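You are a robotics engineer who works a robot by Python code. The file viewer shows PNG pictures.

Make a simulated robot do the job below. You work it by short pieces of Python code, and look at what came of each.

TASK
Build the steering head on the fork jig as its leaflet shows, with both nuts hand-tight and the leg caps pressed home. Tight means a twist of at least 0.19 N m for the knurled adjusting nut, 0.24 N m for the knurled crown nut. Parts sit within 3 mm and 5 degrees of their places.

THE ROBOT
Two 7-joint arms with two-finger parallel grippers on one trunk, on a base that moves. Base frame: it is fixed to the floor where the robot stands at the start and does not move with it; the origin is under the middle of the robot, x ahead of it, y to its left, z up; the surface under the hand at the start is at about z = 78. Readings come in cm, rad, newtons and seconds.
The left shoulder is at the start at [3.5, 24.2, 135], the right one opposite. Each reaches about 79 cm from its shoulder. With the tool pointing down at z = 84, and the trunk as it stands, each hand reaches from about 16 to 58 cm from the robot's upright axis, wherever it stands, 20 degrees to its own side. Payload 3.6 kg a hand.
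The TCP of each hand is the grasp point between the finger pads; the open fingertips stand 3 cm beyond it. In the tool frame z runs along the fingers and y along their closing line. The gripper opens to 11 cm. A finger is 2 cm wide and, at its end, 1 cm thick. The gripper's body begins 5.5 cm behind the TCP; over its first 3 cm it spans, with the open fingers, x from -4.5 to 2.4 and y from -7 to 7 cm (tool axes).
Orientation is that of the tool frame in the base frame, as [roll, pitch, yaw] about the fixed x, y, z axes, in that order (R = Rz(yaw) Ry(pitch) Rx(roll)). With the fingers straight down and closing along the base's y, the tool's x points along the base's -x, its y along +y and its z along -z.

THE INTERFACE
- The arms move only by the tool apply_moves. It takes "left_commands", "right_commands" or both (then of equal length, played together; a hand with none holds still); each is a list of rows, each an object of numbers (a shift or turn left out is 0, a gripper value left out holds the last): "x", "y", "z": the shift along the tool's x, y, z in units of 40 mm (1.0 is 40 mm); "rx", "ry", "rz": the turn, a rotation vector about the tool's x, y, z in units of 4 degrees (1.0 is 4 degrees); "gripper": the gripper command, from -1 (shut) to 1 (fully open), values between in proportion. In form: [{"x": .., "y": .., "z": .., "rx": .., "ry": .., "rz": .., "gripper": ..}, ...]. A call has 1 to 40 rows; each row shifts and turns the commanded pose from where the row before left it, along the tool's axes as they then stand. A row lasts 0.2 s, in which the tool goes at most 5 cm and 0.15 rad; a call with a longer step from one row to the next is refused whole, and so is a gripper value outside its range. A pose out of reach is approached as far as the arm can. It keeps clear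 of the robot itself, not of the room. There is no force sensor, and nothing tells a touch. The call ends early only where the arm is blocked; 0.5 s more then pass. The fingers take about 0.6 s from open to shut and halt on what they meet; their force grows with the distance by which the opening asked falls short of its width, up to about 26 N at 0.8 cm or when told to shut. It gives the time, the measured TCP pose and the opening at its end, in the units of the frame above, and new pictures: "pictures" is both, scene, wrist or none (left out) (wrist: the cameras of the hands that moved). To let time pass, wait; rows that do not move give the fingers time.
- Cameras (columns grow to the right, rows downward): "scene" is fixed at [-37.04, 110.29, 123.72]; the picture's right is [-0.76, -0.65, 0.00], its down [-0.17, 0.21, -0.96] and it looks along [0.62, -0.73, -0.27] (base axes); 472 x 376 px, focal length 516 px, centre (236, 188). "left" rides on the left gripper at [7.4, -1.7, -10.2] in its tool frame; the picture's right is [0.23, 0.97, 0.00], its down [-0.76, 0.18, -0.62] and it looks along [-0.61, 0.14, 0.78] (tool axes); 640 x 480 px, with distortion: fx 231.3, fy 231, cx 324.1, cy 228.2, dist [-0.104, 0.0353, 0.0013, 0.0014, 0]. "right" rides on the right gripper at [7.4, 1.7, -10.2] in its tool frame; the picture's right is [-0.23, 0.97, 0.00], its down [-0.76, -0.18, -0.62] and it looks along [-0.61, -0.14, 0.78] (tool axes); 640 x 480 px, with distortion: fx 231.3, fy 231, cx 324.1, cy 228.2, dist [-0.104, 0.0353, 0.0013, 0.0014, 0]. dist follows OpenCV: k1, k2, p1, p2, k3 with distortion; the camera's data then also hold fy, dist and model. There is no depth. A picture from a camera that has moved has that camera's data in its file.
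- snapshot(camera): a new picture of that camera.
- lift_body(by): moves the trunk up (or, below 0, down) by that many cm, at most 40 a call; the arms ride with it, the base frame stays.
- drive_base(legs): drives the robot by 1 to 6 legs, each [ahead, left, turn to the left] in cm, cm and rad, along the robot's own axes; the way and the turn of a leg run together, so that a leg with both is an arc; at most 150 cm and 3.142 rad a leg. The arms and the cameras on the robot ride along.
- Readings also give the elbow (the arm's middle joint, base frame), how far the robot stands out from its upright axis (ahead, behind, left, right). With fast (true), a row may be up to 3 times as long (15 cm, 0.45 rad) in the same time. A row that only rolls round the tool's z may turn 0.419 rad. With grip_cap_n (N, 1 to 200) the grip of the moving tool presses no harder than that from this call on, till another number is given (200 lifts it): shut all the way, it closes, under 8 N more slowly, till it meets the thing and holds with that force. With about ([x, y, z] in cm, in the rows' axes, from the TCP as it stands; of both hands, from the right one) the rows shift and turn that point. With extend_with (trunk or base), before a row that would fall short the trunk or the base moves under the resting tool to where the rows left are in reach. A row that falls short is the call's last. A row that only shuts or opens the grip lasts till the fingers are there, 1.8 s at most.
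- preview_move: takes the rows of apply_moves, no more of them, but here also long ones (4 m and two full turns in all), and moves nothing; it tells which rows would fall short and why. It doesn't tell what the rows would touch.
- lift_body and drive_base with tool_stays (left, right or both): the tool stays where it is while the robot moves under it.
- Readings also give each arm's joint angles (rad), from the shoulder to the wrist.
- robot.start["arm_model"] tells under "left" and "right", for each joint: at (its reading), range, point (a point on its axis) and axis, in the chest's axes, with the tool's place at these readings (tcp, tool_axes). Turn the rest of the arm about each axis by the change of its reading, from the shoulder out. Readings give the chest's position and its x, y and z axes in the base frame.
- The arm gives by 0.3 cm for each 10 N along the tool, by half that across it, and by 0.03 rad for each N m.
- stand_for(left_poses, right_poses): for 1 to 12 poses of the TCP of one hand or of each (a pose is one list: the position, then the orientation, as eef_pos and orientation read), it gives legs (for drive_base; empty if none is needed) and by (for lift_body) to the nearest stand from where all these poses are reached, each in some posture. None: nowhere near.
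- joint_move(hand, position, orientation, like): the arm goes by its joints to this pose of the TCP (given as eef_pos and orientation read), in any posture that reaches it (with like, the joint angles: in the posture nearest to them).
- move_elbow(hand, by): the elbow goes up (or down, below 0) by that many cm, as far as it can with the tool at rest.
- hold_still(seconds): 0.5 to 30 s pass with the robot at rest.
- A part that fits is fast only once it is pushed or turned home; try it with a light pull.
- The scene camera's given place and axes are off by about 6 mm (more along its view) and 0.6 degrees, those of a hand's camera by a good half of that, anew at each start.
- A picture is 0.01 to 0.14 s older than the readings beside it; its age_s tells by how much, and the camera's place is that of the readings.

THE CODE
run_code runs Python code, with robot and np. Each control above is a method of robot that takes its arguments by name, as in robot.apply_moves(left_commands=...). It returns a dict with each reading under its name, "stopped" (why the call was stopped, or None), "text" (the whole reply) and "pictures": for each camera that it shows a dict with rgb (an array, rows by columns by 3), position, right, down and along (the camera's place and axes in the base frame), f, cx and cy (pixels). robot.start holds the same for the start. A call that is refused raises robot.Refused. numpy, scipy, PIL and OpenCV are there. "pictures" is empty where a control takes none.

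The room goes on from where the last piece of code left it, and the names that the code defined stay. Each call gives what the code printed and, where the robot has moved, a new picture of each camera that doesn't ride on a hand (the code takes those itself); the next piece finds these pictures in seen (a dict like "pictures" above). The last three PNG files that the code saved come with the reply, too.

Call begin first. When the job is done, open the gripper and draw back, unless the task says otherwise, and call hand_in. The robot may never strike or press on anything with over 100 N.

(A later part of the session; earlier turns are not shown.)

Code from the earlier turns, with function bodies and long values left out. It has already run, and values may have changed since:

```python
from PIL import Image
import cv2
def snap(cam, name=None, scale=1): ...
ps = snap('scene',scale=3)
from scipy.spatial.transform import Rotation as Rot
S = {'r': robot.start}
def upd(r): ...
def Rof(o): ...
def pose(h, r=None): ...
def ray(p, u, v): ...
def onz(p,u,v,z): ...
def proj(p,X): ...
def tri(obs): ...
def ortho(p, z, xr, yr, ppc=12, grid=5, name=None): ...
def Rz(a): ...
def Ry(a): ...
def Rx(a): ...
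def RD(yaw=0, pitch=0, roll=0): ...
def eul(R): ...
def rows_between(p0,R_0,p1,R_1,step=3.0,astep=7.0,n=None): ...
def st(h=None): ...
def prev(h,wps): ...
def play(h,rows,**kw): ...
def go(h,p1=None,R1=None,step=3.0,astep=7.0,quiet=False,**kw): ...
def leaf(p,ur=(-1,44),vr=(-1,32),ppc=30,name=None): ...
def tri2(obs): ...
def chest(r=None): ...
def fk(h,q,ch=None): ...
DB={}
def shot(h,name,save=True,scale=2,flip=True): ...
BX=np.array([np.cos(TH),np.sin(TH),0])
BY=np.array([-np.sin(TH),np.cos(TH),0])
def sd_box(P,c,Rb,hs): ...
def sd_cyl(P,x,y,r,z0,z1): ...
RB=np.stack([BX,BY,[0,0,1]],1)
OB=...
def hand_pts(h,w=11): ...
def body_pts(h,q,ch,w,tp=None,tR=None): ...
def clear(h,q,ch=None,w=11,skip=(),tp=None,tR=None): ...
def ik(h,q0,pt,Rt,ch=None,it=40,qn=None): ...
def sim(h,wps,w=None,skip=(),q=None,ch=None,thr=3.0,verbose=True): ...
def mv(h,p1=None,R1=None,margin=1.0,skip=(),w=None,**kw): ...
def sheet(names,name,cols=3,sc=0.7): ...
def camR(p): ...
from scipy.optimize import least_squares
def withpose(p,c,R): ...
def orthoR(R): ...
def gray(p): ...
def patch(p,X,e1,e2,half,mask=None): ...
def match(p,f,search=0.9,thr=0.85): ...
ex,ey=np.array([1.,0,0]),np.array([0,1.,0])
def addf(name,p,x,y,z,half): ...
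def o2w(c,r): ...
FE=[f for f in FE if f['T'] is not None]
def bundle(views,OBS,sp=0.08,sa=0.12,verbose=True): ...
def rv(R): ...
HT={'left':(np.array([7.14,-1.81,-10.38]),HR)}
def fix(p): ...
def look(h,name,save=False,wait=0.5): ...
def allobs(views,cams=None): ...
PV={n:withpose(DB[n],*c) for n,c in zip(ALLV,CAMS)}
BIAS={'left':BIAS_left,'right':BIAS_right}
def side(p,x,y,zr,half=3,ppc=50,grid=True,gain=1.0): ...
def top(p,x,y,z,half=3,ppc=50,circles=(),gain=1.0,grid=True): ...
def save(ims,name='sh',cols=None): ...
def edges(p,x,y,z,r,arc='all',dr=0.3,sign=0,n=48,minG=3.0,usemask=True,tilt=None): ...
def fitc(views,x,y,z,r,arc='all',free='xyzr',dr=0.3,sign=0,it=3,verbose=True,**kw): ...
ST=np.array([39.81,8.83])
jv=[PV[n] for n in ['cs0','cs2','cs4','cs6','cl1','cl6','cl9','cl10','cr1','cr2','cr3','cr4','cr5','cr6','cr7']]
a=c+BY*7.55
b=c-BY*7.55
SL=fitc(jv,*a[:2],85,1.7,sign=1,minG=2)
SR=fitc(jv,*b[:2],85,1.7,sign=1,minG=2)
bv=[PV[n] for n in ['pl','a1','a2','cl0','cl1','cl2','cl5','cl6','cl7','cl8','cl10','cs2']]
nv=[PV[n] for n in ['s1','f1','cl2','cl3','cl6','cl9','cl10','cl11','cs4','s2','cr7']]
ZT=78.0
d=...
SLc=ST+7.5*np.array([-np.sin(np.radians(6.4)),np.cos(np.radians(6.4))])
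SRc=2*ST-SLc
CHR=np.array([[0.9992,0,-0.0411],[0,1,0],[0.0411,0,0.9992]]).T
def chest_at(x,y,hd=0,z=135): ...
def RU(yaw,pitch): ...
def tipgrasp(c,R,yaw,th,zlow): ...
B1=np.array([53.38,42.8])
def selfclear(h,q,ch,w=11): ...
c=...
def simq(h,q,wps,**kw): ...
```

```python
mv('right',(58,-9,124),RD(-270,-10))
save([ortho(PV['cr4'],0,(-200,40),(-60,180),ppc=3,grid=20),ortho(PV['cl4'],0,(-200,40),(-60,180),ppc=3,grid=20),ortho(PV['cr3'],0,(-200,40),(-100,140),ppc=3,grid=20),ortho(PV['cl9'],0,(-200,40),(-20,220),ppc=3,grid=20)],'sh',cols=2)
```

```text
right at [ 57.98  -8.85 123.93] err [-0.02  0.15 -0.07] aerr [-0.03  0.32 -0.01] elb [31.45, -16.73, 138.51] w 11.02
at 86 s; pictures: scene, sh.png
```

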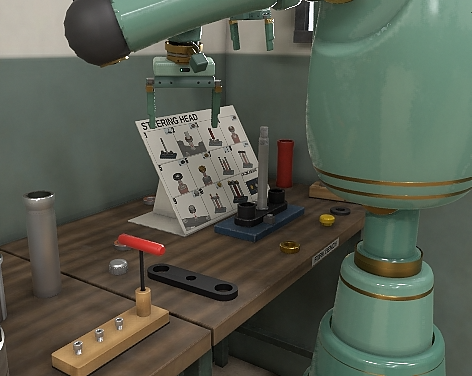

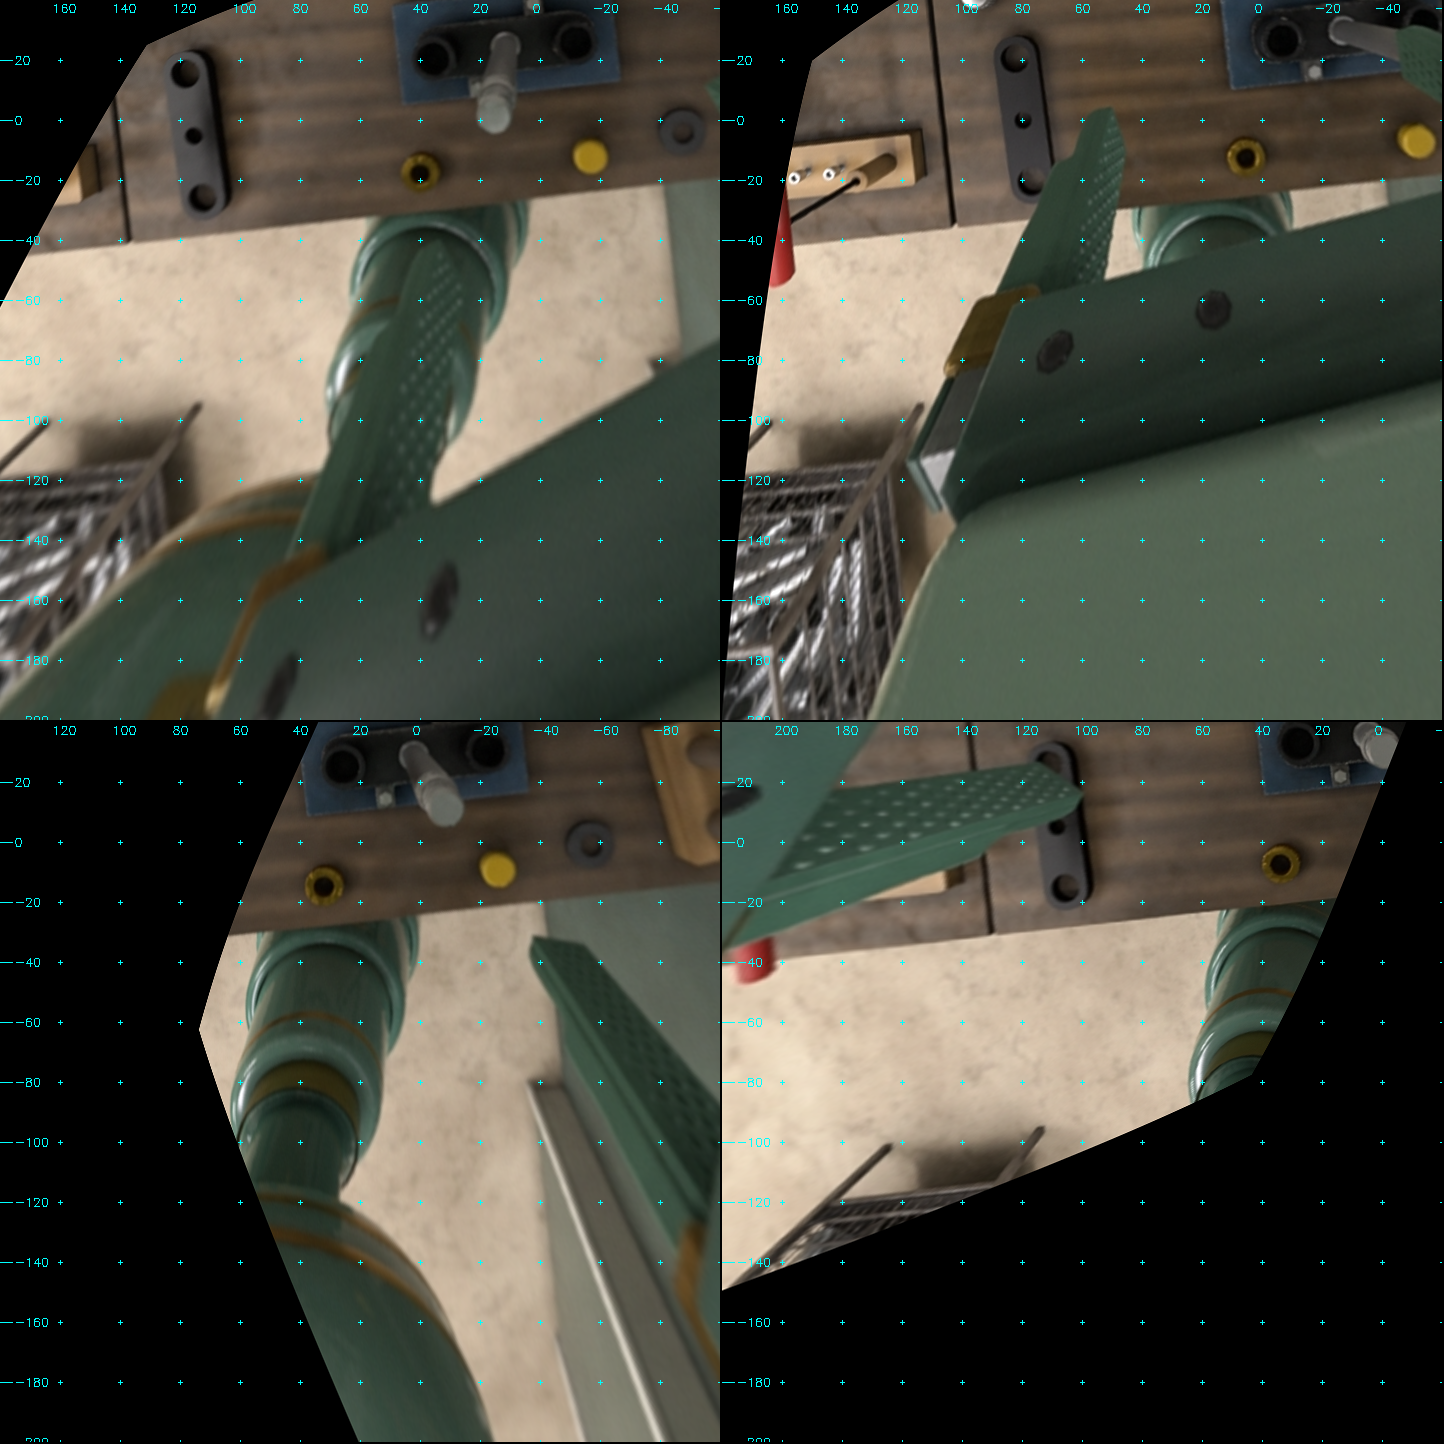

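```python
upd(robot.drive_base(legs=[[-8,0,0]])); upd(robot.lift_body(by=-10)); st(); print(S['r']['chest axes'])
yaw=5; Rg=RU(yaw,50); pg=tipgrasp(B1,Rg,yaw,50,78.2); print(pg)
q=None
for v in [((36,42,102),RD(-110,0)),((42,42,98),RU(5,20)),(pg+[-3,0,8],Rg),(pg,Rg),(pg+[0,0,10],Rg),((45,36,110),Rg),(tipgrasp(ST,0,-12,50,105),RU(-12,50)),(tipgrasp(ST,0,-12,50,82.6),RU(-12,50))]:
    q,e,b=sim('left',[v],q=q,thr=3,w=6.5); print('     self',selfclear('left',q,chest()).round(1))
```

```text
left p [ 27.86  39.98 100.02] z [ 0.135 -0.107 -0.985] y [0.638 0.77  0.004] w 11.03 elb [16.06, 69.43, 118.22] q [1.283, 0.981, -1.384, 2.347, 1.777, -1.792, 1.21]
right p [ 49.98  -8.79 114.11] z [-0.001 -0.174 -0.985] y [-1.     0.     0.001] w 11.02 elb [24.29, -18.79, 130.45] q [1.888, 0.602, -1.707, 1.182, -2.29, 2.143, 1.384]
base [-8.18, 20.41, -0.002] chest [-4.59, 20.8, 125.09] out [64.9, 32.7, 55.1, 46.3] t 89.3
[[0.9954, 0.0001, -0.0955], [-0.0002, 1.0, 0.0], [0.0955, 0.0001, 0.9954]]
[51.731 42.656 80.894]
sim left ikerr 0.00 q [ 1.34  0.82 -1.29  1.93  2.08 -2.08 -0.14] elb [ 19.8  65.8 118.3] {}
     self 23.9
sim left ikerr 0.00 q [ 1.07  0.76 -1.11  1.91  1.49 -1.91 -1.44] elb [ 18.4  64.5 112.3] {}
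     self 26.3
sim left ikerr 0.00 q [ 0.8   0.68 -1.16  1.7   0.44 -1.26 -1.53] elb [ 15.   62.5 106. ] {('tkey', 'fore'): 2.3}
     self 24.5
sim left ikerr 0.00 q [ 0.8   0.53 -1.23  1.31  0.24 -0.96 -1.54] elb [ 16.4  58.3 103.9] {('table', 'finger'): 0.4, ('tkey', 'fore'): 0.6, ('cnut', 'body'): 0.8, ('tkey', 'elbow'): 1.9, ('table', 'body'): 3.0}
     self 21.8
sim left ikerr 0.00 q [ 0.88  0.65 -1.16  1.62  0.51 -1.24 -1.59] elb [ 16.9  61.6 107.1] {('tkey', 'fore'): 0.9, ('tkey', 'elbow'): 2.3, ('table', 'finger'): 2.4, ('cnut', 'body'): 2.5}
     self 25.0
sim left ikerr 0.00 q [ 1.06  0.56 -0.96  2.11  1.11 -2.15 -1.28] elb [ 21.1  59.5 110.5] {}
     self 19.2
sim left ikerr 0.00 q [ 1.13 -0.09 -1.27  1.77  0.95 -2.18 -1.18] elb [ 24.3  39.4 109.9] {('stem', 'finger'): 2.1}
     self 10.8
sim left ikerr 0.00 q [ 0.97 -0.06 -1.7   1.36  0.43 -1.5  -1.14] elb [ 20.8  40.  104.7] {('sock', 'finger'): -0.1, ('crown', 'finger'): 0.7, ('stem', 'cam'): 1.9, ('stem', 'finger'): 2.0, ('jig', 'finger'): 2.8}
     self 9.8
at 89 s; pictures: scene
```

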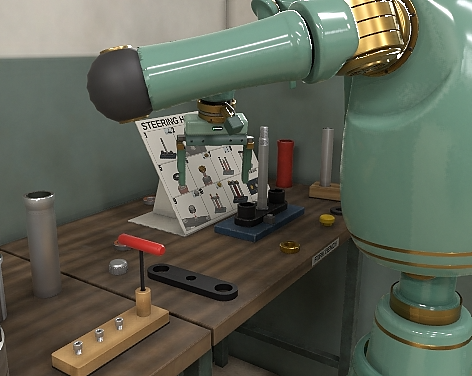

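```python
A_,e=tri([(ps,360/3,717/3),(PV['cl8'],*np.array([1528-1024,690-528])/0.8)]) ; print(A_,e)
print(tri2([(ps,427/3,850/3),(PV['s1'],*proj(DB['s1'],[22.3,67.6,77.3]))]))
save([side(ps,22,63.5,(76,100),half=8,ppc=20),side(PV['cl10'],22,63.5,(76,100),half=8,ppc=20),side(PV['cl8'],22,63.5,(76,100),half=8,ppc=20)],'sh')
def elbow_sim(h,q,dz,ch=None):
    p,R,pts,_=fk(h,q,ch); z1=pts[3][2]+dz; q=np.array(q,float)
    for i in range(200):
        _,_,pts,ax=fk(h,q,ch); J=np.vstack([np.cross(ax,p-pts).T,20*ax.T]); n=np.linalg.svd(J)[2][-1]
        g=(np.cross(ax[:3],pts[3]-pts[:3])[:,2]*n[:3]).sum(); d=z1-pts[3][2]
        if abs(d)<0.1 or abs(g)<0.5: break
        q,e=ik(h,q+n*np.clip(d/g,-0.05,0.05),p,R,ch)
    return q
q=elbow_sim('left',S['r']['left_joint angles'],8)
for v in [((36,42,102),RD(-110,0)),((42,42,98),RU(5,20)),(pg+[-3,0,8],Rg),(pg,Rg),(pg+[0,0,10],Rg),((45,36,110),Rg),(tipgrasp(ST,0,2,50,105),RU(2,50)),(tipgrasp(ST,0,2,50,82.6),RU(2,50))]:
    q,e,b=sim('left',[v],q=q,thr=3,w=6); print('     self',selfclear('left',q,chest()).round(1))
```

```text
[22.057 65.072 94.41 ] [[10.9, 5.9], [-7.2, 11.5]]
[23.726 61.974]
sim left ikerr 0.00 q [ 1.76  0.82 -1.81  1.93  2.07 -1.66 -0.32] elb [ 20.6  65.9 126.3] {}
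     self 23.9
sim left ikerr 0.00 q [ 1.54  0.81 -1.71  1.91  1.51 -1.51 -1.41] elb [ 20.7  65.6 121.7] {}
     self 26.5
sim left ikerr 0.00 q [ 1.22  0.72 -1.74  1.7   0.5  -1.21 -1.15] elb [ 20.   63.3 113.5] {}
     self 25.3
sim left ikerr 0.00 q [ 1.12  0.55 -1.78  1.31  0.32 -0.95 -1.13] elb [ 21.   58.7 109.7] {('table', 'finger'): 0.4, ('cnut', 'body'): 0.8, ('table', 'body'): 3.0}
     self 24.7
sim left ikerr 0.00 q [ 1.29  0.69 -1.74  1.62  0.58 -1.15 -1.23] elb [ 21.3  62.5 114.8] {('table', 'finger'): 2.4, ('cnut', 'body'): 2.5}
     self 27.8
sim left ikerr 0.00 q [ 1.59  0.7  -1.58  2.11  1.19 -1.82 -1.03] elb [ 23.1  62.7 123. ] {}
     self 19.2
sim left ikerr 0.00 q [ 1.57 -0.17 -1.65  1.63  1.38 -2.16 -0.6 ] elb [ 27.5  36.9 121.9] {('stem', 'finger'): 2.1}
     self 11.8
sim left ikerr 0.00 q [ 1.21 -0.27 -2.04  1.2   0.85 -1.65 -0.66] elb [ 23.   34.  110.8] {('crown', 'finger'): 0.7, ('sock', 'finger'): 0.9, ('stem', 'finger'): 1.8, ('stem', 'cam'): 1.9, ('jig', 'finger'): 2.8}
     self 10.0
at 89 s; pictures: sh.png
```

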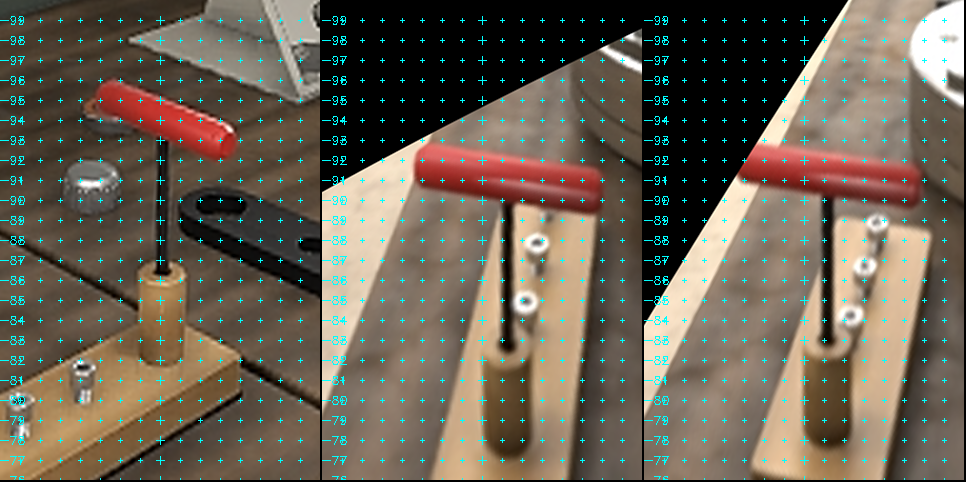

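```python
OB['tkey']=lambda P:sd_cyl(P,22.6,62.5,5,ZT,94.5)
BODYM={}
m=np.ones((480,640),np.uint8); cv2.fillPoly(m,[np.array([(0,400),(95,300),(95,265),(150,226),(504,282),(542,345),(640,440),(640,480),(0,480)])],0); BODYM['left']=m
m=np.ones((480,640),np.uint8); cv2.fillPoly(m,[np.array([(60,480),(80,440),(138,345),(155,285),(500,236),(534,252),(540,300),(640,405),(640,480)])],0); BODYM['right']=m
GONE=set()
def fingermask(p):
    h=p['h']; m=BODYM[h].copy(); t,Rc=HT[h]; q=dict(p); q=withpose(q,t,Rc); w=p.get('w',11)
    for s in(1,-1):
        pts=np.array([[x,s*(w/2+y),z] for x in(-1.25,1.25) for z,ys in[(3.2,(-.2,1.2)),(0,(-.2,2)),(-5.5,(-.2,2.4))] for y in ys])
        cv2.fillConvexPoly(m,cv2.convexHull(proj(q,pts).astype(np.int32)),0)
    return m
def loc(p0,verbose=True,sp=0.1,sa=0.15):
    gray(p0); p=fix(p0); p['mask']=fingermask(p); c0,R0_=p['position'],camR(p)
    L=[(f['X'],match(p,f,search=0.6,thr=0.88 if f['pl'] else 0.85),0.15 if f['pl'] else 0.35) for f in FE if f.get('name') not in GONE]; L=[l for l in L if l[1] is not None]
    d=np.zeros(6)
    if L:
        X=np.array([l[0] for l in L]); UV=np.array([l[1] for l in L]); sg=np.array([l[2] for l in L])[:,None]; w=np.ones_like(sg)
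        mk=lambda d:withpose(p,c0+d[:3],cv2.Rodrigues(np.radians(d[3:]))[0]@R0_)
        for it in range(4):
            d=least_squares(lambda d:np.r_[((proj(mk(d),X)-UV)/sg*w).ravel(),d/[sp,sp,sp,sa,sa,sa]],d).x
            r=np.linalg.norm((proj(mk(d),X)-UV)/sg,axis=1,keepdims=True); w=1/np.sqrt(1+r**2/4)
        p=mk(d)
    t,Rc=HT[p['h']]; p['TR']=camR(p)@Rc.T; p['TP']=p['position']-p['TR']@t; p['nf']=len(L)
    if verbose: print('  loc n',len(L),'d',d.round(2),'tool',p['TP'],'read-true',(p['tp']-p['TP']).round(2),rv(p['tR']@p['TR'].T).round(2))
    return p
def see(h,name,save=False,wait=0.5,verbose=True):
    PV[name]=loc(look(h,name,save,wait),verbose); return PV[name]
def nudge(h,dp=(0,0,0),dR=np.eye(3),step=1.0,astep=3,**kw):
    p,R=pose(h); return go(h,p+np.array(dp),dR@R,step=step,astep=astep,quiet=True,**kw)
def grip(h,w,cap=None,n=1):
    kw={} if cap is None else dict(grip_cap_n=cap)
    r=upd(robot.apply_moves(**{h+'_commands':[{'gripper':float(np.clip(w/5.5-1,-1,1))}]+[{}]*(n-1)},**kw)); print(h,'width',r[h+'_gripper_width'],'at',pose(h)[0]); return r
upd(robot.move_elbow(hand='left',by=7)); grip('left',7)
for v in [((36,42,102),RD(-110,0)),((42,42,98),RU(5,20)),(pg+[-1,0,6],Rg)]: mv('left',*v,astep=8)
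p=see('left','g1',True)
fitc([p],*B1,79.2,1.25,sign=1,free='xyr')
save([top(p,*B1,79.2,circles=[1.3,2.35],ppc=60)],'sh')
```

```text
left width 6.99 at [ 27.92  39.85 100.03]
left at [ 36.11  42.17 102.16] err [0.11 0.17 0.16] aerr [-0.27  0.26 -0.1 ] elb [20.61, 66.13, 125.15] w 6.99
left at [41.92 41.96 98.08] err [-0.08 -0.04  0.08] aerr [-0.01 -0.28 -0.14] elb [20.5, 65.92, 120.42] w 6.99
left at [50.6  42.6  86.69] err [-0.131 -0.056 -0.204] aerr [0.24 0.06 0.16] elb [20.02, 61.91, 111.59] w 6.99
  loc n 3 d [-0.   -0.02 -0.06  0.02  0.06  0.06] tool [50.877 42.563 86.707] read-true [-0.31  0.03 -0.05] [-0.04 -0.04 -0.26]
[53.429 42.744 79.2    1.251] n 48 views 1 mad 0.009
at 98 s; pictures: scene, g1.png, sh.png
```

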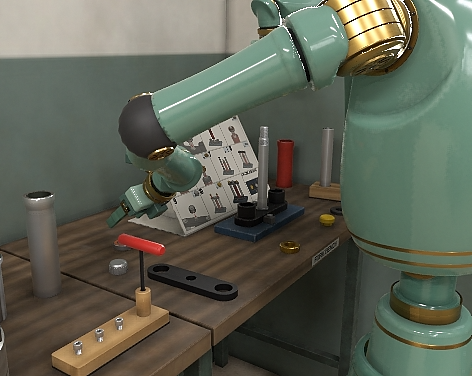

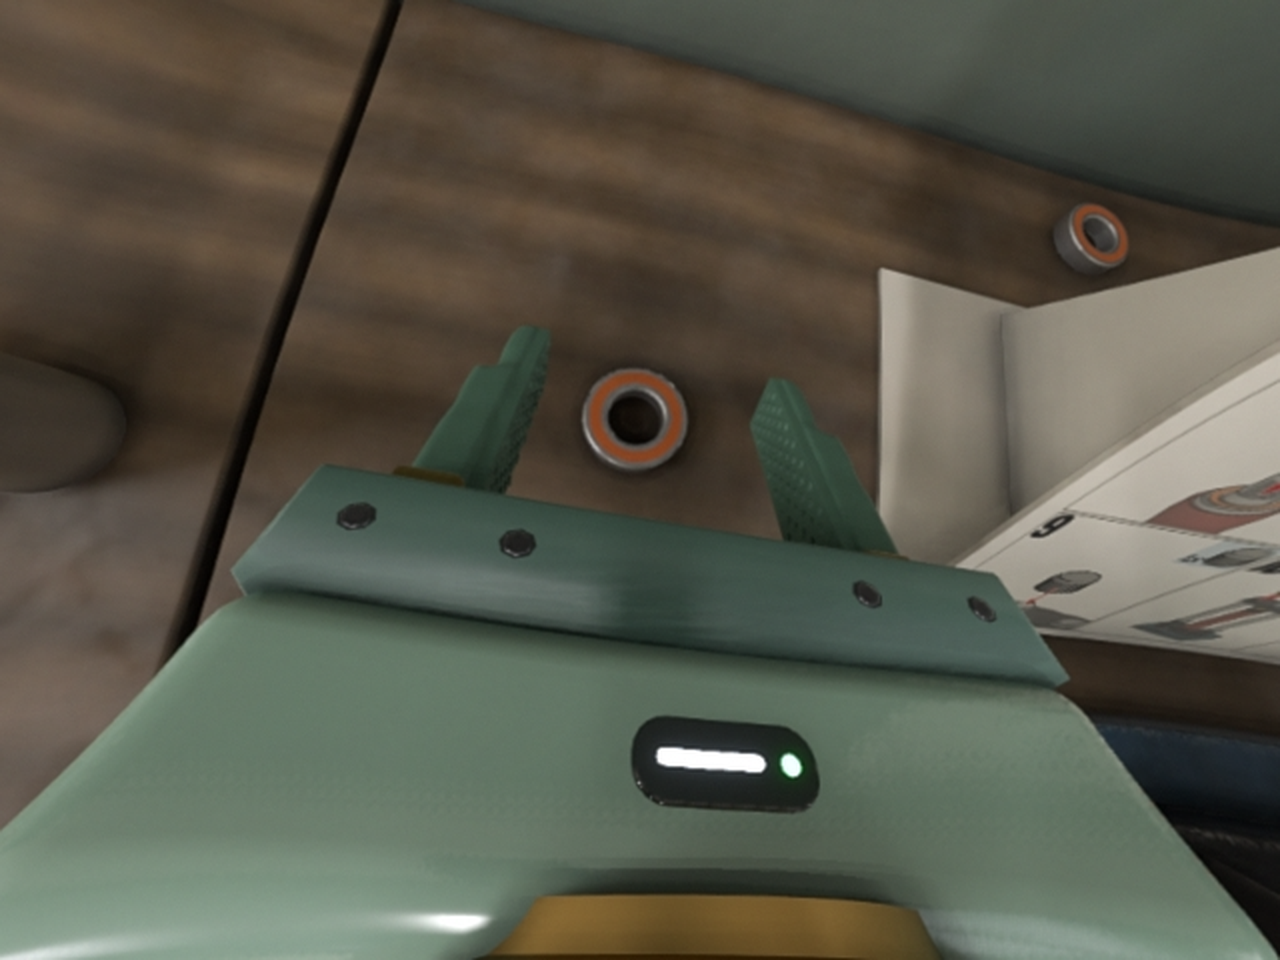

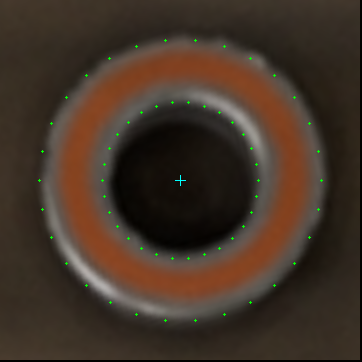

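```python
def toolcam(p): return withpose(p,*HT[p['h']])
def fingerview(p,s,ppc=60):
    q=toolcam(p); w=p['w']
    zs=np.arange(-3,4.5,1/ppc); xs=np.arange(-2.5,2.5,1/ppc); Z,X=np.meshgrid(zs,xs,indexing='ij')
    uv=proj(q,np.stack([X,np.full_like(X,s*w/2),Z],-1)).astype(np.float32)
    im=cv2.remap(p['rgb'],uv[...,0],uv[...,1],cv2.INTER_CUBIC); im=np.clip(im*1.5,0,255).astype(np.uint8)
    for z in range(-2,5):
        for x in(-1,0,1): cv2.drawMarker(im,(int((x+2.5)*ppc),int((z+3)*ppc)),(255,0,0) if z==3 else (0,255,255),0,6,1)
    return im
save([fingerview(DB['cl2'],1),fingerview(DB['cl2'],-1),fingerview(DB['g1'],1),fingerview(DB['g1'],-1),fingerview(DB['cr5'],1),fingerview(DB['cr5'],-1),fingerview(DB['cr4'],1),fingerview(DB['cr4'],-1)],'sh',cols=4)
p=PV['g1']
print('b2',tri([(p,1099/2,233/2),(PV['a4'],511/2,286/2)]))
print('gusset',onz(p,1001/2,314/2,78.3),onz(p,1010/2,515/2,78.3),'base corner',onz(p,880/2,268/2,78.3),'wall',onz(p,700/2,62/2,78),onz(p,1200/2,205/2,78))
```

```text
b2 (array([74.434, 16.534, 79.266]), [[-0.2, -0.3], [-0.2, -0.1]])
gusset [66.481 22.794 78.3  ] [54.271 21.515 78.3  ] base corner [66.409 31.253 78.3  ] wall [77.114 44.437 78.   ] [81.79   6.235 78.   ]
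at 98 s; pictures: sh.png
```

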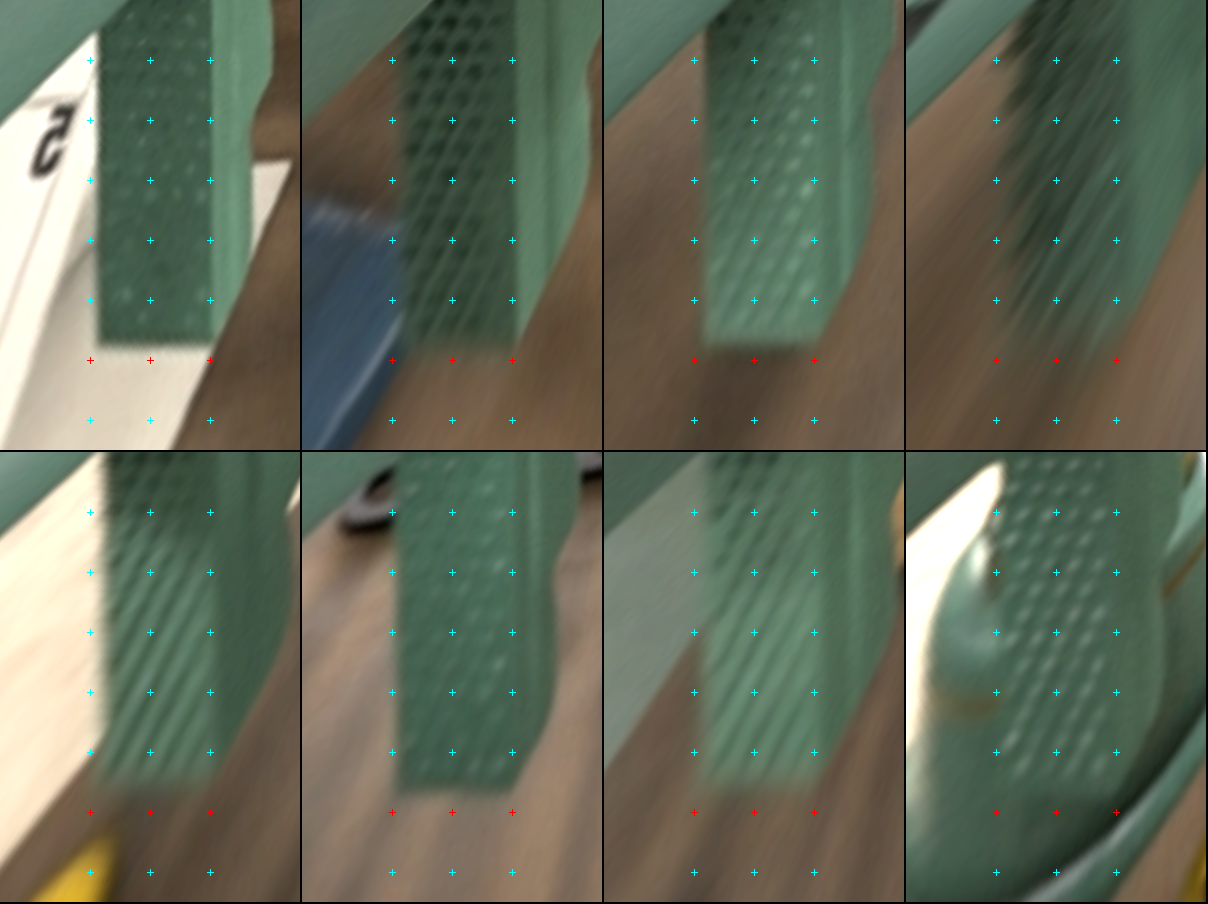

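```python
B1=np.array([53.42,42.75]); APX=np.array([-0.88,0,2.75])
def servo(h,A,target,Rt,name='tmp',tol=0.05,atol=0.25,it=3,step=1.0,p=None):
    # bring tool-frame point A to the world target, with the picture-derived pose
    for k in range(it+1):
        if p is None or k: p=see(h,name,verbose=False)
        cur=p['TP']+p['TR']@A; e=np.array(target)-cur; dR=Rt@p['TR'].T; a=rv(dR)
        print('  servo',k,'n',p['nf'],'err',e.round(2),'ang',a.round(2))
        if (np.abs(e).max()<tol and np.abs(a).max()<atol) or k==it: break
        r=nudge(h,np.array(target)-Rt@A-p['TP'],dR,step=step)
        if r['stopped']: raise RuntimeError('stopped')
    return p
p=servo('left',APX,[*B1,79.6],Rg,it=2,tol=0.08)
p=servo('left',APX,[*B1,78.2],Rg,it=2,tol=0.06,p=p,name='g2',step=0.5)
fitc([p],*B1,79.2,1.25,sign=1,free='xyr')
Image.fromarray(cv2.resize(p['rgb'][80:280,200:440],None,fx=4,fy=4,interpolation=cv2.INTER_CUBIC)).save('sh.png')
```

```text
servo 0 n 3 err [ 1.02  0.02 -4.66] ang [-0.21 -0.12 -0.29]
  servo 1 n 1 err [-0.1  -0.07 -0.23] ang [-0.23 -0.13 -0.12]
  servo 2 n 1 err [ 0.03 -0.1   0.02] ang [0.2  0.26 0.23]
  servo 0 n 1 err [ 0.03 -0.1  -1.38] ang [0.2  0.26 0.23]
  servo 1 n 1 err [-0.02  0.03 -0.17] ang [ 0.04  0.3  -0.11]
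  servo 2 n 1 err [-0.02  0.03 -0.15] ang [ 0.06  0.06 -0.19]
[53.401 42.778 79.2    1.263] n 48 views 1 mad 0.006
at 103 s; pictures: scene, sh.png
```

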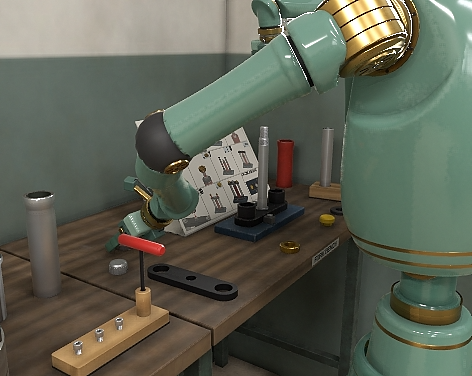

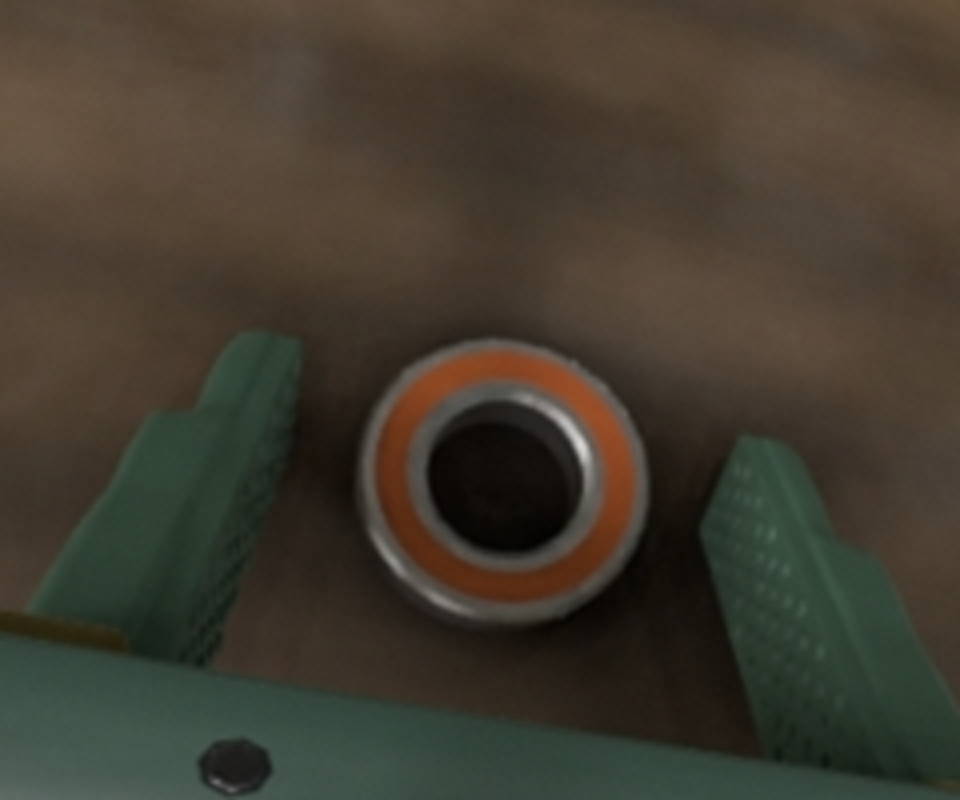

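```python
print(pose('left')[0],p['TP'])
nudge('left',(0,0,0.2)); p=see('left','g2'); print(pose('left')[0]); fitc([p],*B1,79.2,1.25,sign=1,free='xyz')
nudge('left',(0,0,0.1)); p=see('left','g2'); print(pose('left')[0]); fitc([p],*B1,79.2,1.25,sign=1,free='xyz')
```

```text
[51.77 42.57 80.64] [51.899 42.588 80.795]
  loc n 1 d [-0.07  0.03 -0.03  0.02  0.04  0.  ] tool [51.909 42.581 80.796] read-true [-0.14 -0.01 -0.15] [-0.05 -0.01 -0.12]
[51.77 42.57 80.65]
[53.351 42.793 79.354  1.25 ] n 48 views 1 mad 0.009
  loc n 1 d [ 0.01  0.04  0.    0.02 -0.01  0.01] tool [51.762 42.624 80.822] read-true [-0.33 -0.   -0.06] [ 0.06 -0.05 -0.01]
[51.43 42.62 80.76]
[53.336 42.788 79.373  1.25 ] n 48 views 1 mad 0.006
at 105 s; pictures: scene
```

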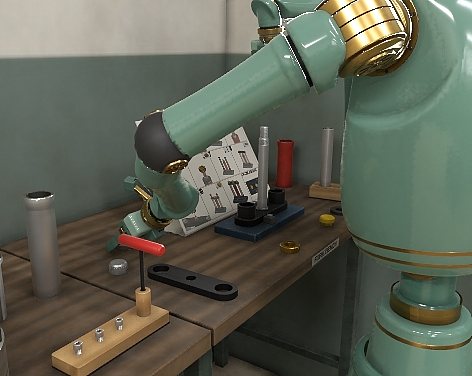

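```python
nudge('left',(0.08,0.02,0.08)); p=see('left','g2'); print(pose('left')[0]); c=fitc([p],*B1,79.2,1.25,sign=1,free='xyz')
print('centre of top face in tool',p['TR'].T@(c[:3]-p['TP']),'apex-centre',p['TP']+p['TR']@APX-c[:3])
grip('left',0,n=2)
p=see('left','g3'); c=fitc([p],*B1,79.2,1.25,sign=1,free='xyz'); print('centre of top face in tool',p['TR'].T@(c[:3]-p['TP']),'up',p['TR'][2])
def crop(p,u=320,v=200,hw=120,hh=100,sc=4,gain=1.0):
    return np.clip(cv2.resize(p['rgb'][max(v-hh,0):v+hh,max(u-hw,0):u+hw],None,fx=sc,fy=sc,interpolation=cv2.INTER_CUBIC)*float(gain),0,255).astype(np.uint8)
save([crop(p,sc=3)])
```

```text
loc n 1 d [ 0.04 -0.    0.01 -0.   -0.02  0.  ] tool [51.808 42.685 80.808] read-true [-0.29  0.05 -0.14] [ 0.06 -0.05  0.01]
[51.52 42.74 80.67]
[53.334 42.791 79.365  1.25 ] n 48 views 1 mad 0.005
centre of top face in tool [-0.11  0.03  2.1 ] apex-centre [-0.005  0.029 -1.008]
left width 4.61 at [51.7  42.7  80.71]
  loc n 0 d [0. 0. 0. 0. 0. 0.] tool [51.97  42.671 80.922] read-true [-0.27  0.03 -0.21] [ 0.07 -0.08  0.05]
[53.47  42.804 79.44   1.25 ] n 48 views 1 mad 0.007
centre of top face in tool [-0.154 -0.     2.107] up [ 0.762  0.001 -0.648]
at 108 s; pictures: scene, sh.png
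```

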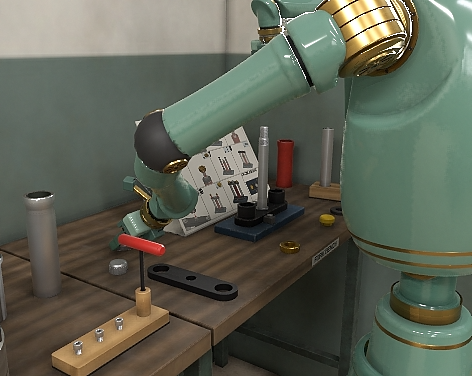

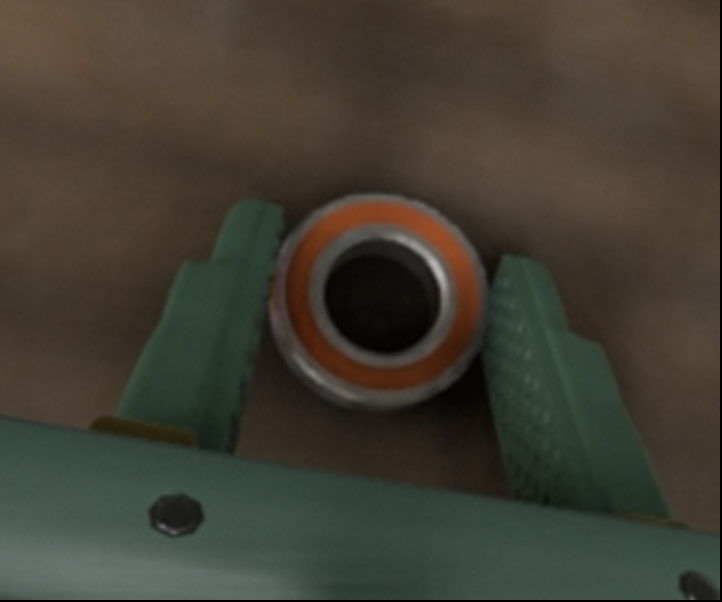

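```python
GONE|={'b1'}
HOLD=dict(c=p['TR'].T@(c[:3]-p['TP']),up=p['TR'][2].copy())
nudge('left',(0,0,4),step=1.0); p=see('left','g4')
a=crop(DB['g3'],sc=3); b=crop(DB['g4'],sc=3); save([a,b])
cw=p['TP']+p['TR']@HOLD['c']; c=fitc([p],*cw,1.25,sign=1,free='xyz'); print(p['TR'].T@(c[:3]-p['TP']),S['r']['left_gripper_width'])
def level(R,up,yawdelta=0):
    u=R@up; ax=np.cross(u,[0,0,1]); return Rz(yawdelta)@Rot.from_rotvec(ax/max(np.linalg.norm(ax),1e-9)*np.arcsin(np.linalg.norm(ax))).as_matrix()@R
Rp=level(RU(3,50),HOLD['up'])
def tcp_for(X,R,A,h='left'): return np.array(X)-R@A-BIAS[h]
q=None
for v in [((46,40,110),Rp),(tcp_for([*ST,108],Rp,HOLD['c']),Rp),(tcp_for([*ST,83.6],Rp,HOLD['c']),Rp)]: q,e,b=sim('left',[v],q=q,thr=3.5)
```

```text
loc n 0 d [0. 0. 0. 0. 0. 0.] tool [51.978 42.69  84.742] read-true [-0.13 -0.08 -0.14] [-0.06  0.08  0.09]
[53.463 42.829 83.315  1.25 ] n 48 views 1 mad 0.005
[-0.123 -0.008  2.061] 4.61
sim left ikerr 0.00 q [ 1.53  0.83 -1.5   2.11  1.14 -1.68 -1.23] elb [ 20.6  66.  122. ] {}
sim left ikerr 0.00 q [ 1.58 -0.18 -1.6   1.63  1.44 -2.23 -0.58] elb [ 27.6  36.7 122.3] {}
sim left ikerr 0.00 q [ 1.19 -0.28 -2.02  1.18  0.85 -1.66 -0.66] elb [ 22.9  33.8 110.4] {('crown', 'finger'): 0.4, ('stem', 'finger'): 1.0, ('sock', 'finger'): 1.4, ('stem', 'cam'): 1.9, ('jig', 'finger'): 2.5, ('stem', 'body'): 3.2}
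at 110 s; pictures: scene, sh.png
```

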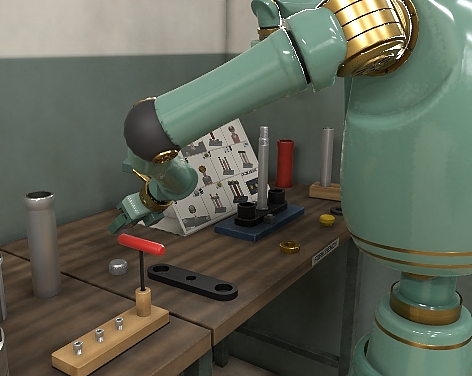

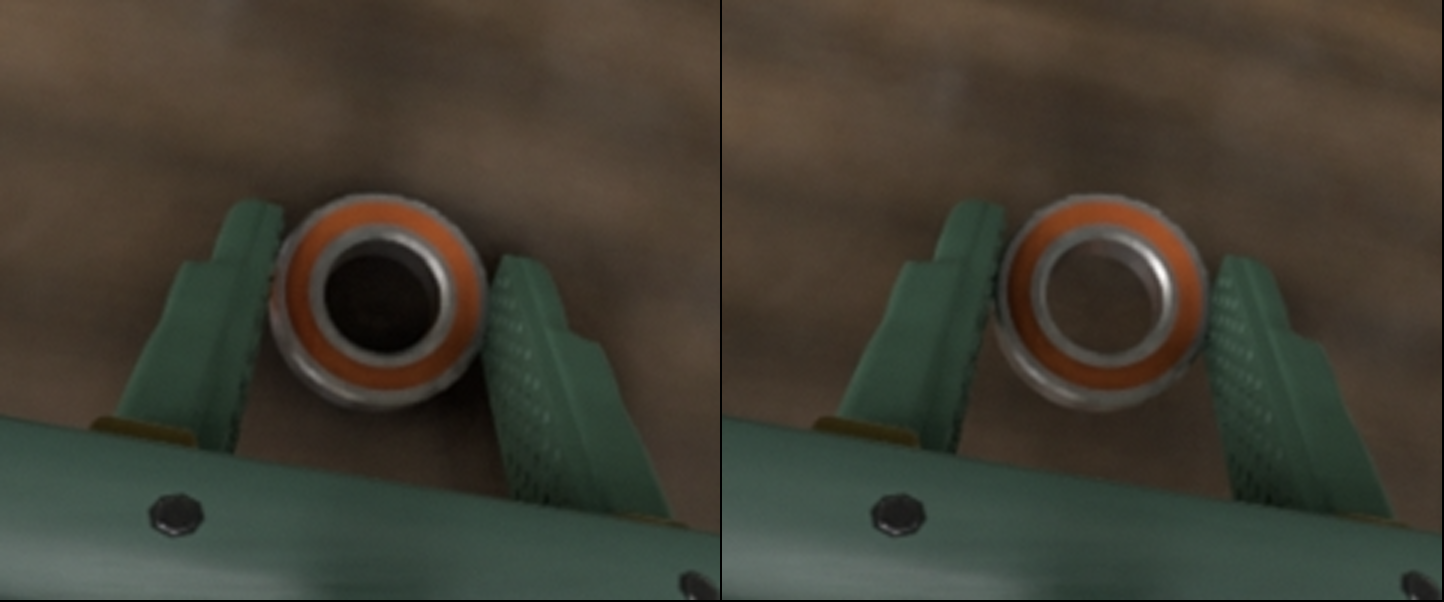

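```python
mv('left',(48,42,100),Rp,step=3); mv('left',(44,34,111),Rp,step=3); mv('left',tcp_for([*ST,107.5],Rp,HOLD['c']),Rp,step=3)
p=servo('left',HOLD['c'],[*ST,105.2],Rp,name='i1',it=3)
cw=p['TP']+p['TR']@HOLD['c']; print(cw)
save([crop(p,sc=4),top(p,*ST,103.1,circles=[1.0],ppc=80)])
fitc([p],*ST,103.085,1.0,'far',sign=-1,free='xy',dr=0.15,usemask=False)
```

```text
left at [ 47.96  42.03 100.27] err [-0.04  0.03  0.27] aerr [ 0.14 -0.08  0.15] elb [19.47, 66.06, 118.1] w 4.61
left at [ 43.78  34.2  110.84] err [-0.22  0.2  -0.16] aerr [ 0.22 -0.25 -0.28] elb [23.39, 61.8, 122.5] w 4.61
left at [ 38.31   8.34 109.22] err [ 0.166 -0.439  0.32 ] aerr [-0.28 -0.05 -0.05] elb [27.27, 36.53, 122.45] w 4.61
  servo 0 n 65 err [-0.07  0.37 -2.56] ang [ 0.41 -0.12  0.13]
  servo 1 n 67 err [ 0.03 -0.2  -0.02] ang [-0.02 -0.45  0.19]
  servo 2 n 66 err [-0.04  0.02  0.05] ang [ 0.01  0.22 -0.32]
  servo 3 n 67 err [-0.01  0.05 -0.  ] ang [0.01 0.17 0.17]
[ 39.818   8.776 105.203]
[ 39.824   8.804 103.085   1.   ] n 17 views 1 mad 0.009
at 119 s; pictures: scene, sh.png
```

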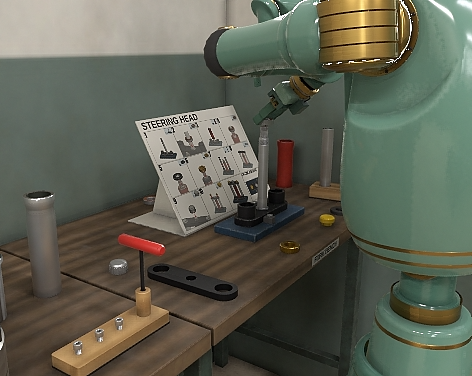

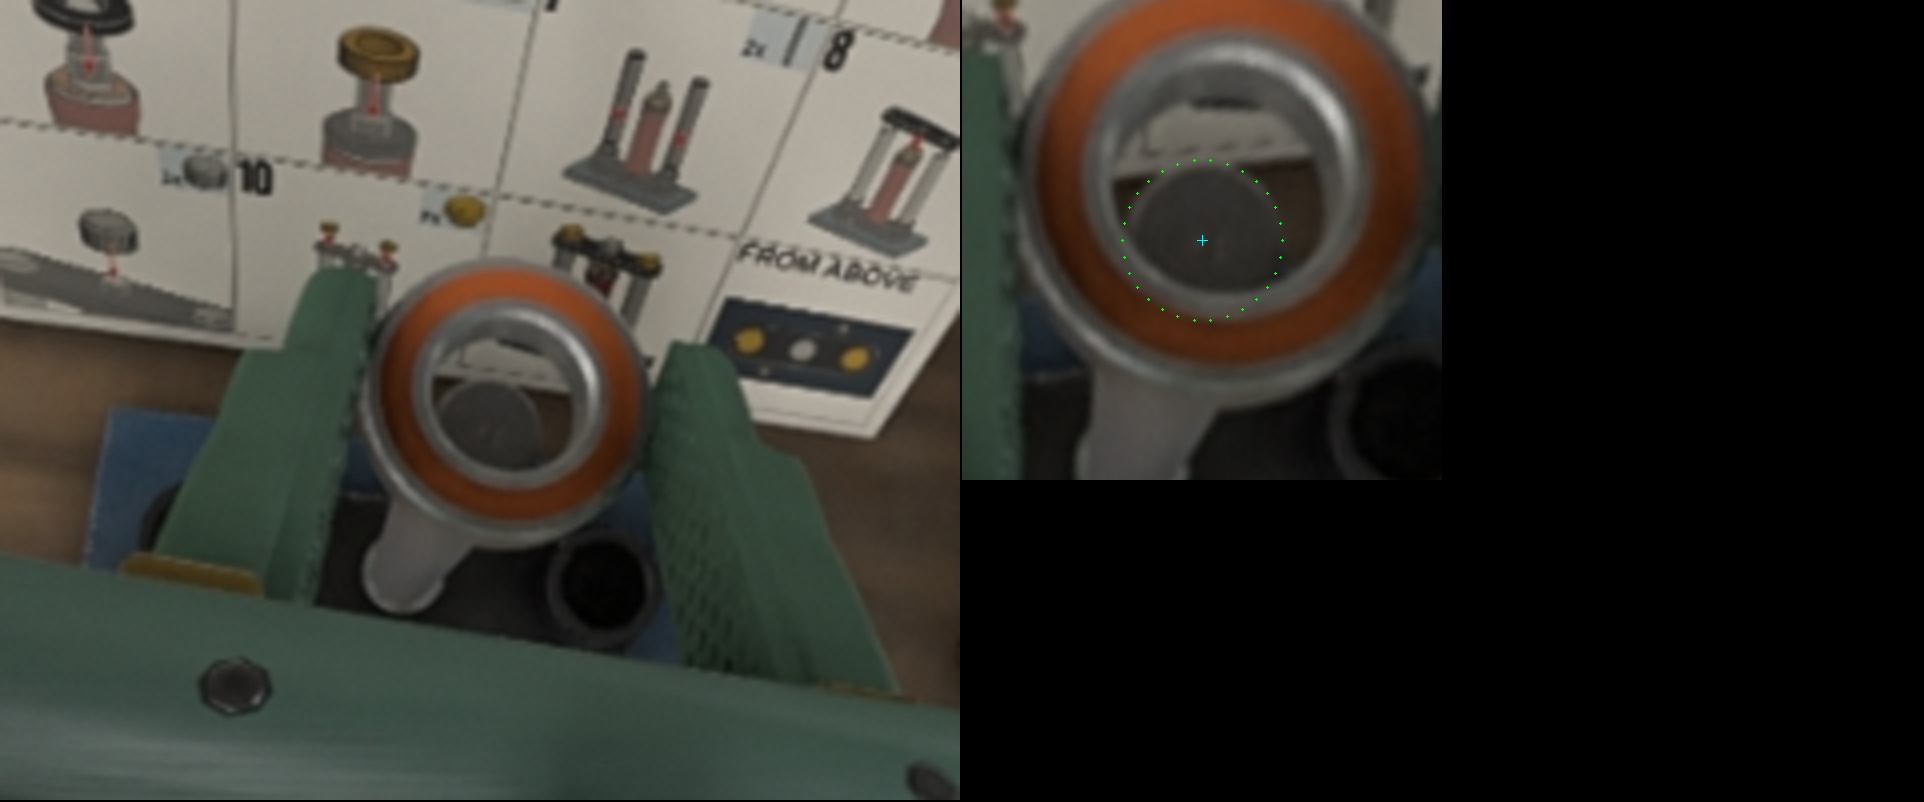

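```python
def descend(h,A,xy,zs,Rt=None,gain=0.0,maxlag=0.35,step=0.6,name='d',lag0=0.0,p=None,dead=0.0):
    if p is None: p=see(h,name,verbose=False)
    cur=p['TP']+p['TR']@A; zc=cur[2]-lag0
    for z in zs:
        e=np.array(xy)-cur[:2]; e=e*gain*(np.abs(e)>dead)
        r=nudge(h,[e[0],e[1],z-zc],step=step); zc=z
        p=see(h,name,verbose=False); cur=p['TP']+p['TR']@A; lag=cur[2]-z
        print('  z %.2f lag %.2f'%(z,lag),'xy err',(cur[:2]-xy).round(2),'n',p['nf'],'w',p['w'],'' if Rt is None else rv(p['TR']@Rt.T).round(2))
        if lag>maxlag or r['stopped']: print('  -> lagging, stop'); break
    return p,lag
p=servo('left',HOLD['c'],[*ST,102.1],Rp,name='i2',it=3,p=p,step=0.8)
p,lag=descend('left',HOLD['c'],ST,[101.5,101.0,100.4,99.6],Rp,p=p,step=0.3)
save([crop(p,sc=4)])
```

```text
servo 0 n 67 err [-0.01  0.05 -3.1 ] ang [0.01 0.17 0.17]
  servo 1 n 61 err [ 0.04 -0.07  0.06] ang [0.   0.11 0.17]
  servo 2 n 61 err [0.03 0.04 0.01] ang [-0.    0.06 -0.31]
  servo 3 n 61 err [ 0.03 -0.06 -0.03] ang [-0.02  0.01  0.17]
  z 101.50 lag 0.07 xy err [-0.03  0.06] n 61 w 4.61 [-0.04  0.02 -0.22]
  z 101.00 lag 0.10 xy err [-0.03 -0.  ] n 61 w 4.61 [ 0.03  0.03 -0.18]
  z 100.40 lag 0.11 xy err [-0.04  0.02] n 59 w 4.61 [ 0.02  0.04 -0.19]
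  z 99.60 lag 0.07 xy err [-0.04 -0.05] n 56 w 4.61 [ 0.04  0.04 -0.17]
at 128 s; pictures: scene, sh.png
```

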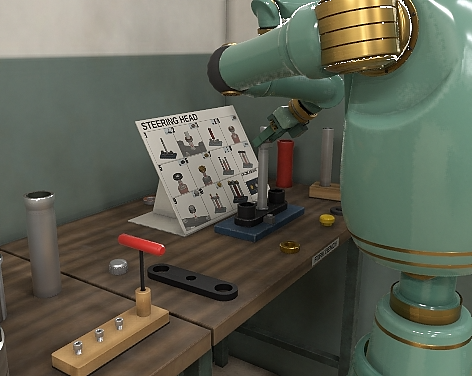

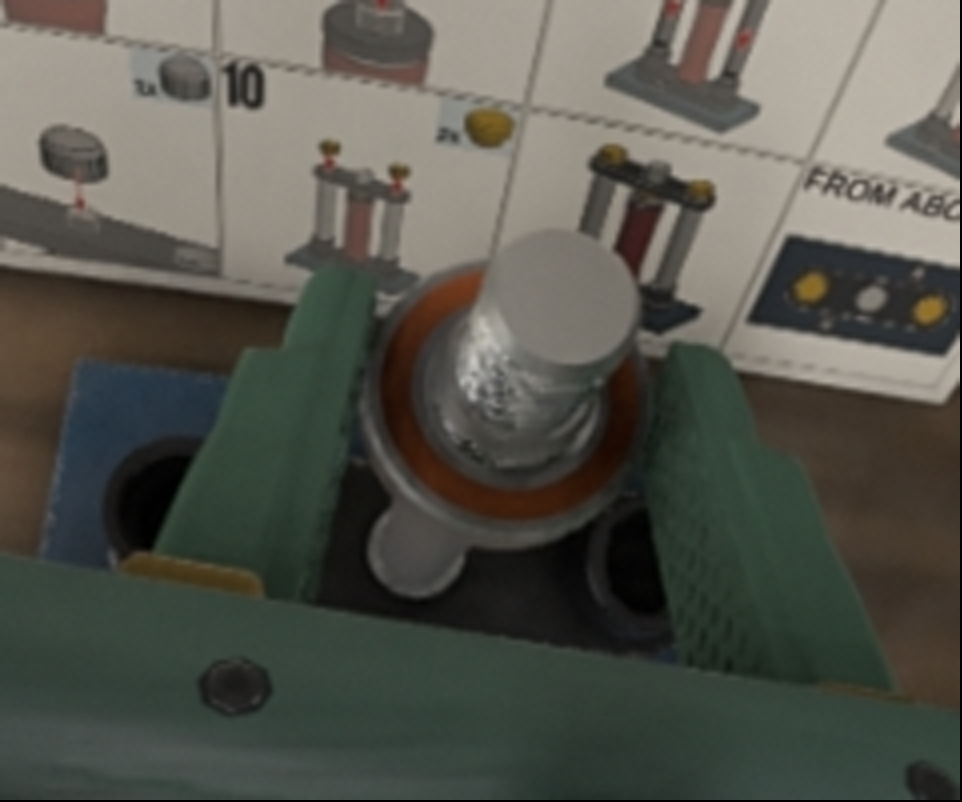

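```python
p,lag=descend('left',HOLD['c'],ST,[98.4,97,95.5,94,92.5,91],Rp,p=p,step=0.5,gain=0.5,dead=0.06)
sc=shot('scene','sc',False)
save([crop(sc,262,170,70,80,5,1.3),cv2.resize(p['rgb'],None,fx=1.3,fy=1.3)])
```

```text
z 98.40 lag 0.02 xy err [-0.1  -0.05] n 53 w 4.61 [ 0.07 -0.06 -0.15]
  z 97.00 lag 0.04 xy err [-0.05 -0.04] n 52 w 4.61 [ 0.08  0.   -0.15]
  z 95.50 lag -0.00 xy err [-0.05 -0.05] n 49 w 4.61 [ 0.07  0.03 -0.14]
  z 94.00 lag -0.00 xy err [-0.04 -0.04] n 42 w 4.61 [ 0.11  0.14 -0.07]
  z 92.50 lag 0.07 xy err [-0.07 -0.07] n 37 w 4.61 [ 0.12  0.09 -0.06]
  z 91.00 lag 0.05 xy err [-0.05 -0.04] n 34 w 4.61 [ 0.12  0.06 -0.07]
at 138 s; pictures: scene, sh.png
```

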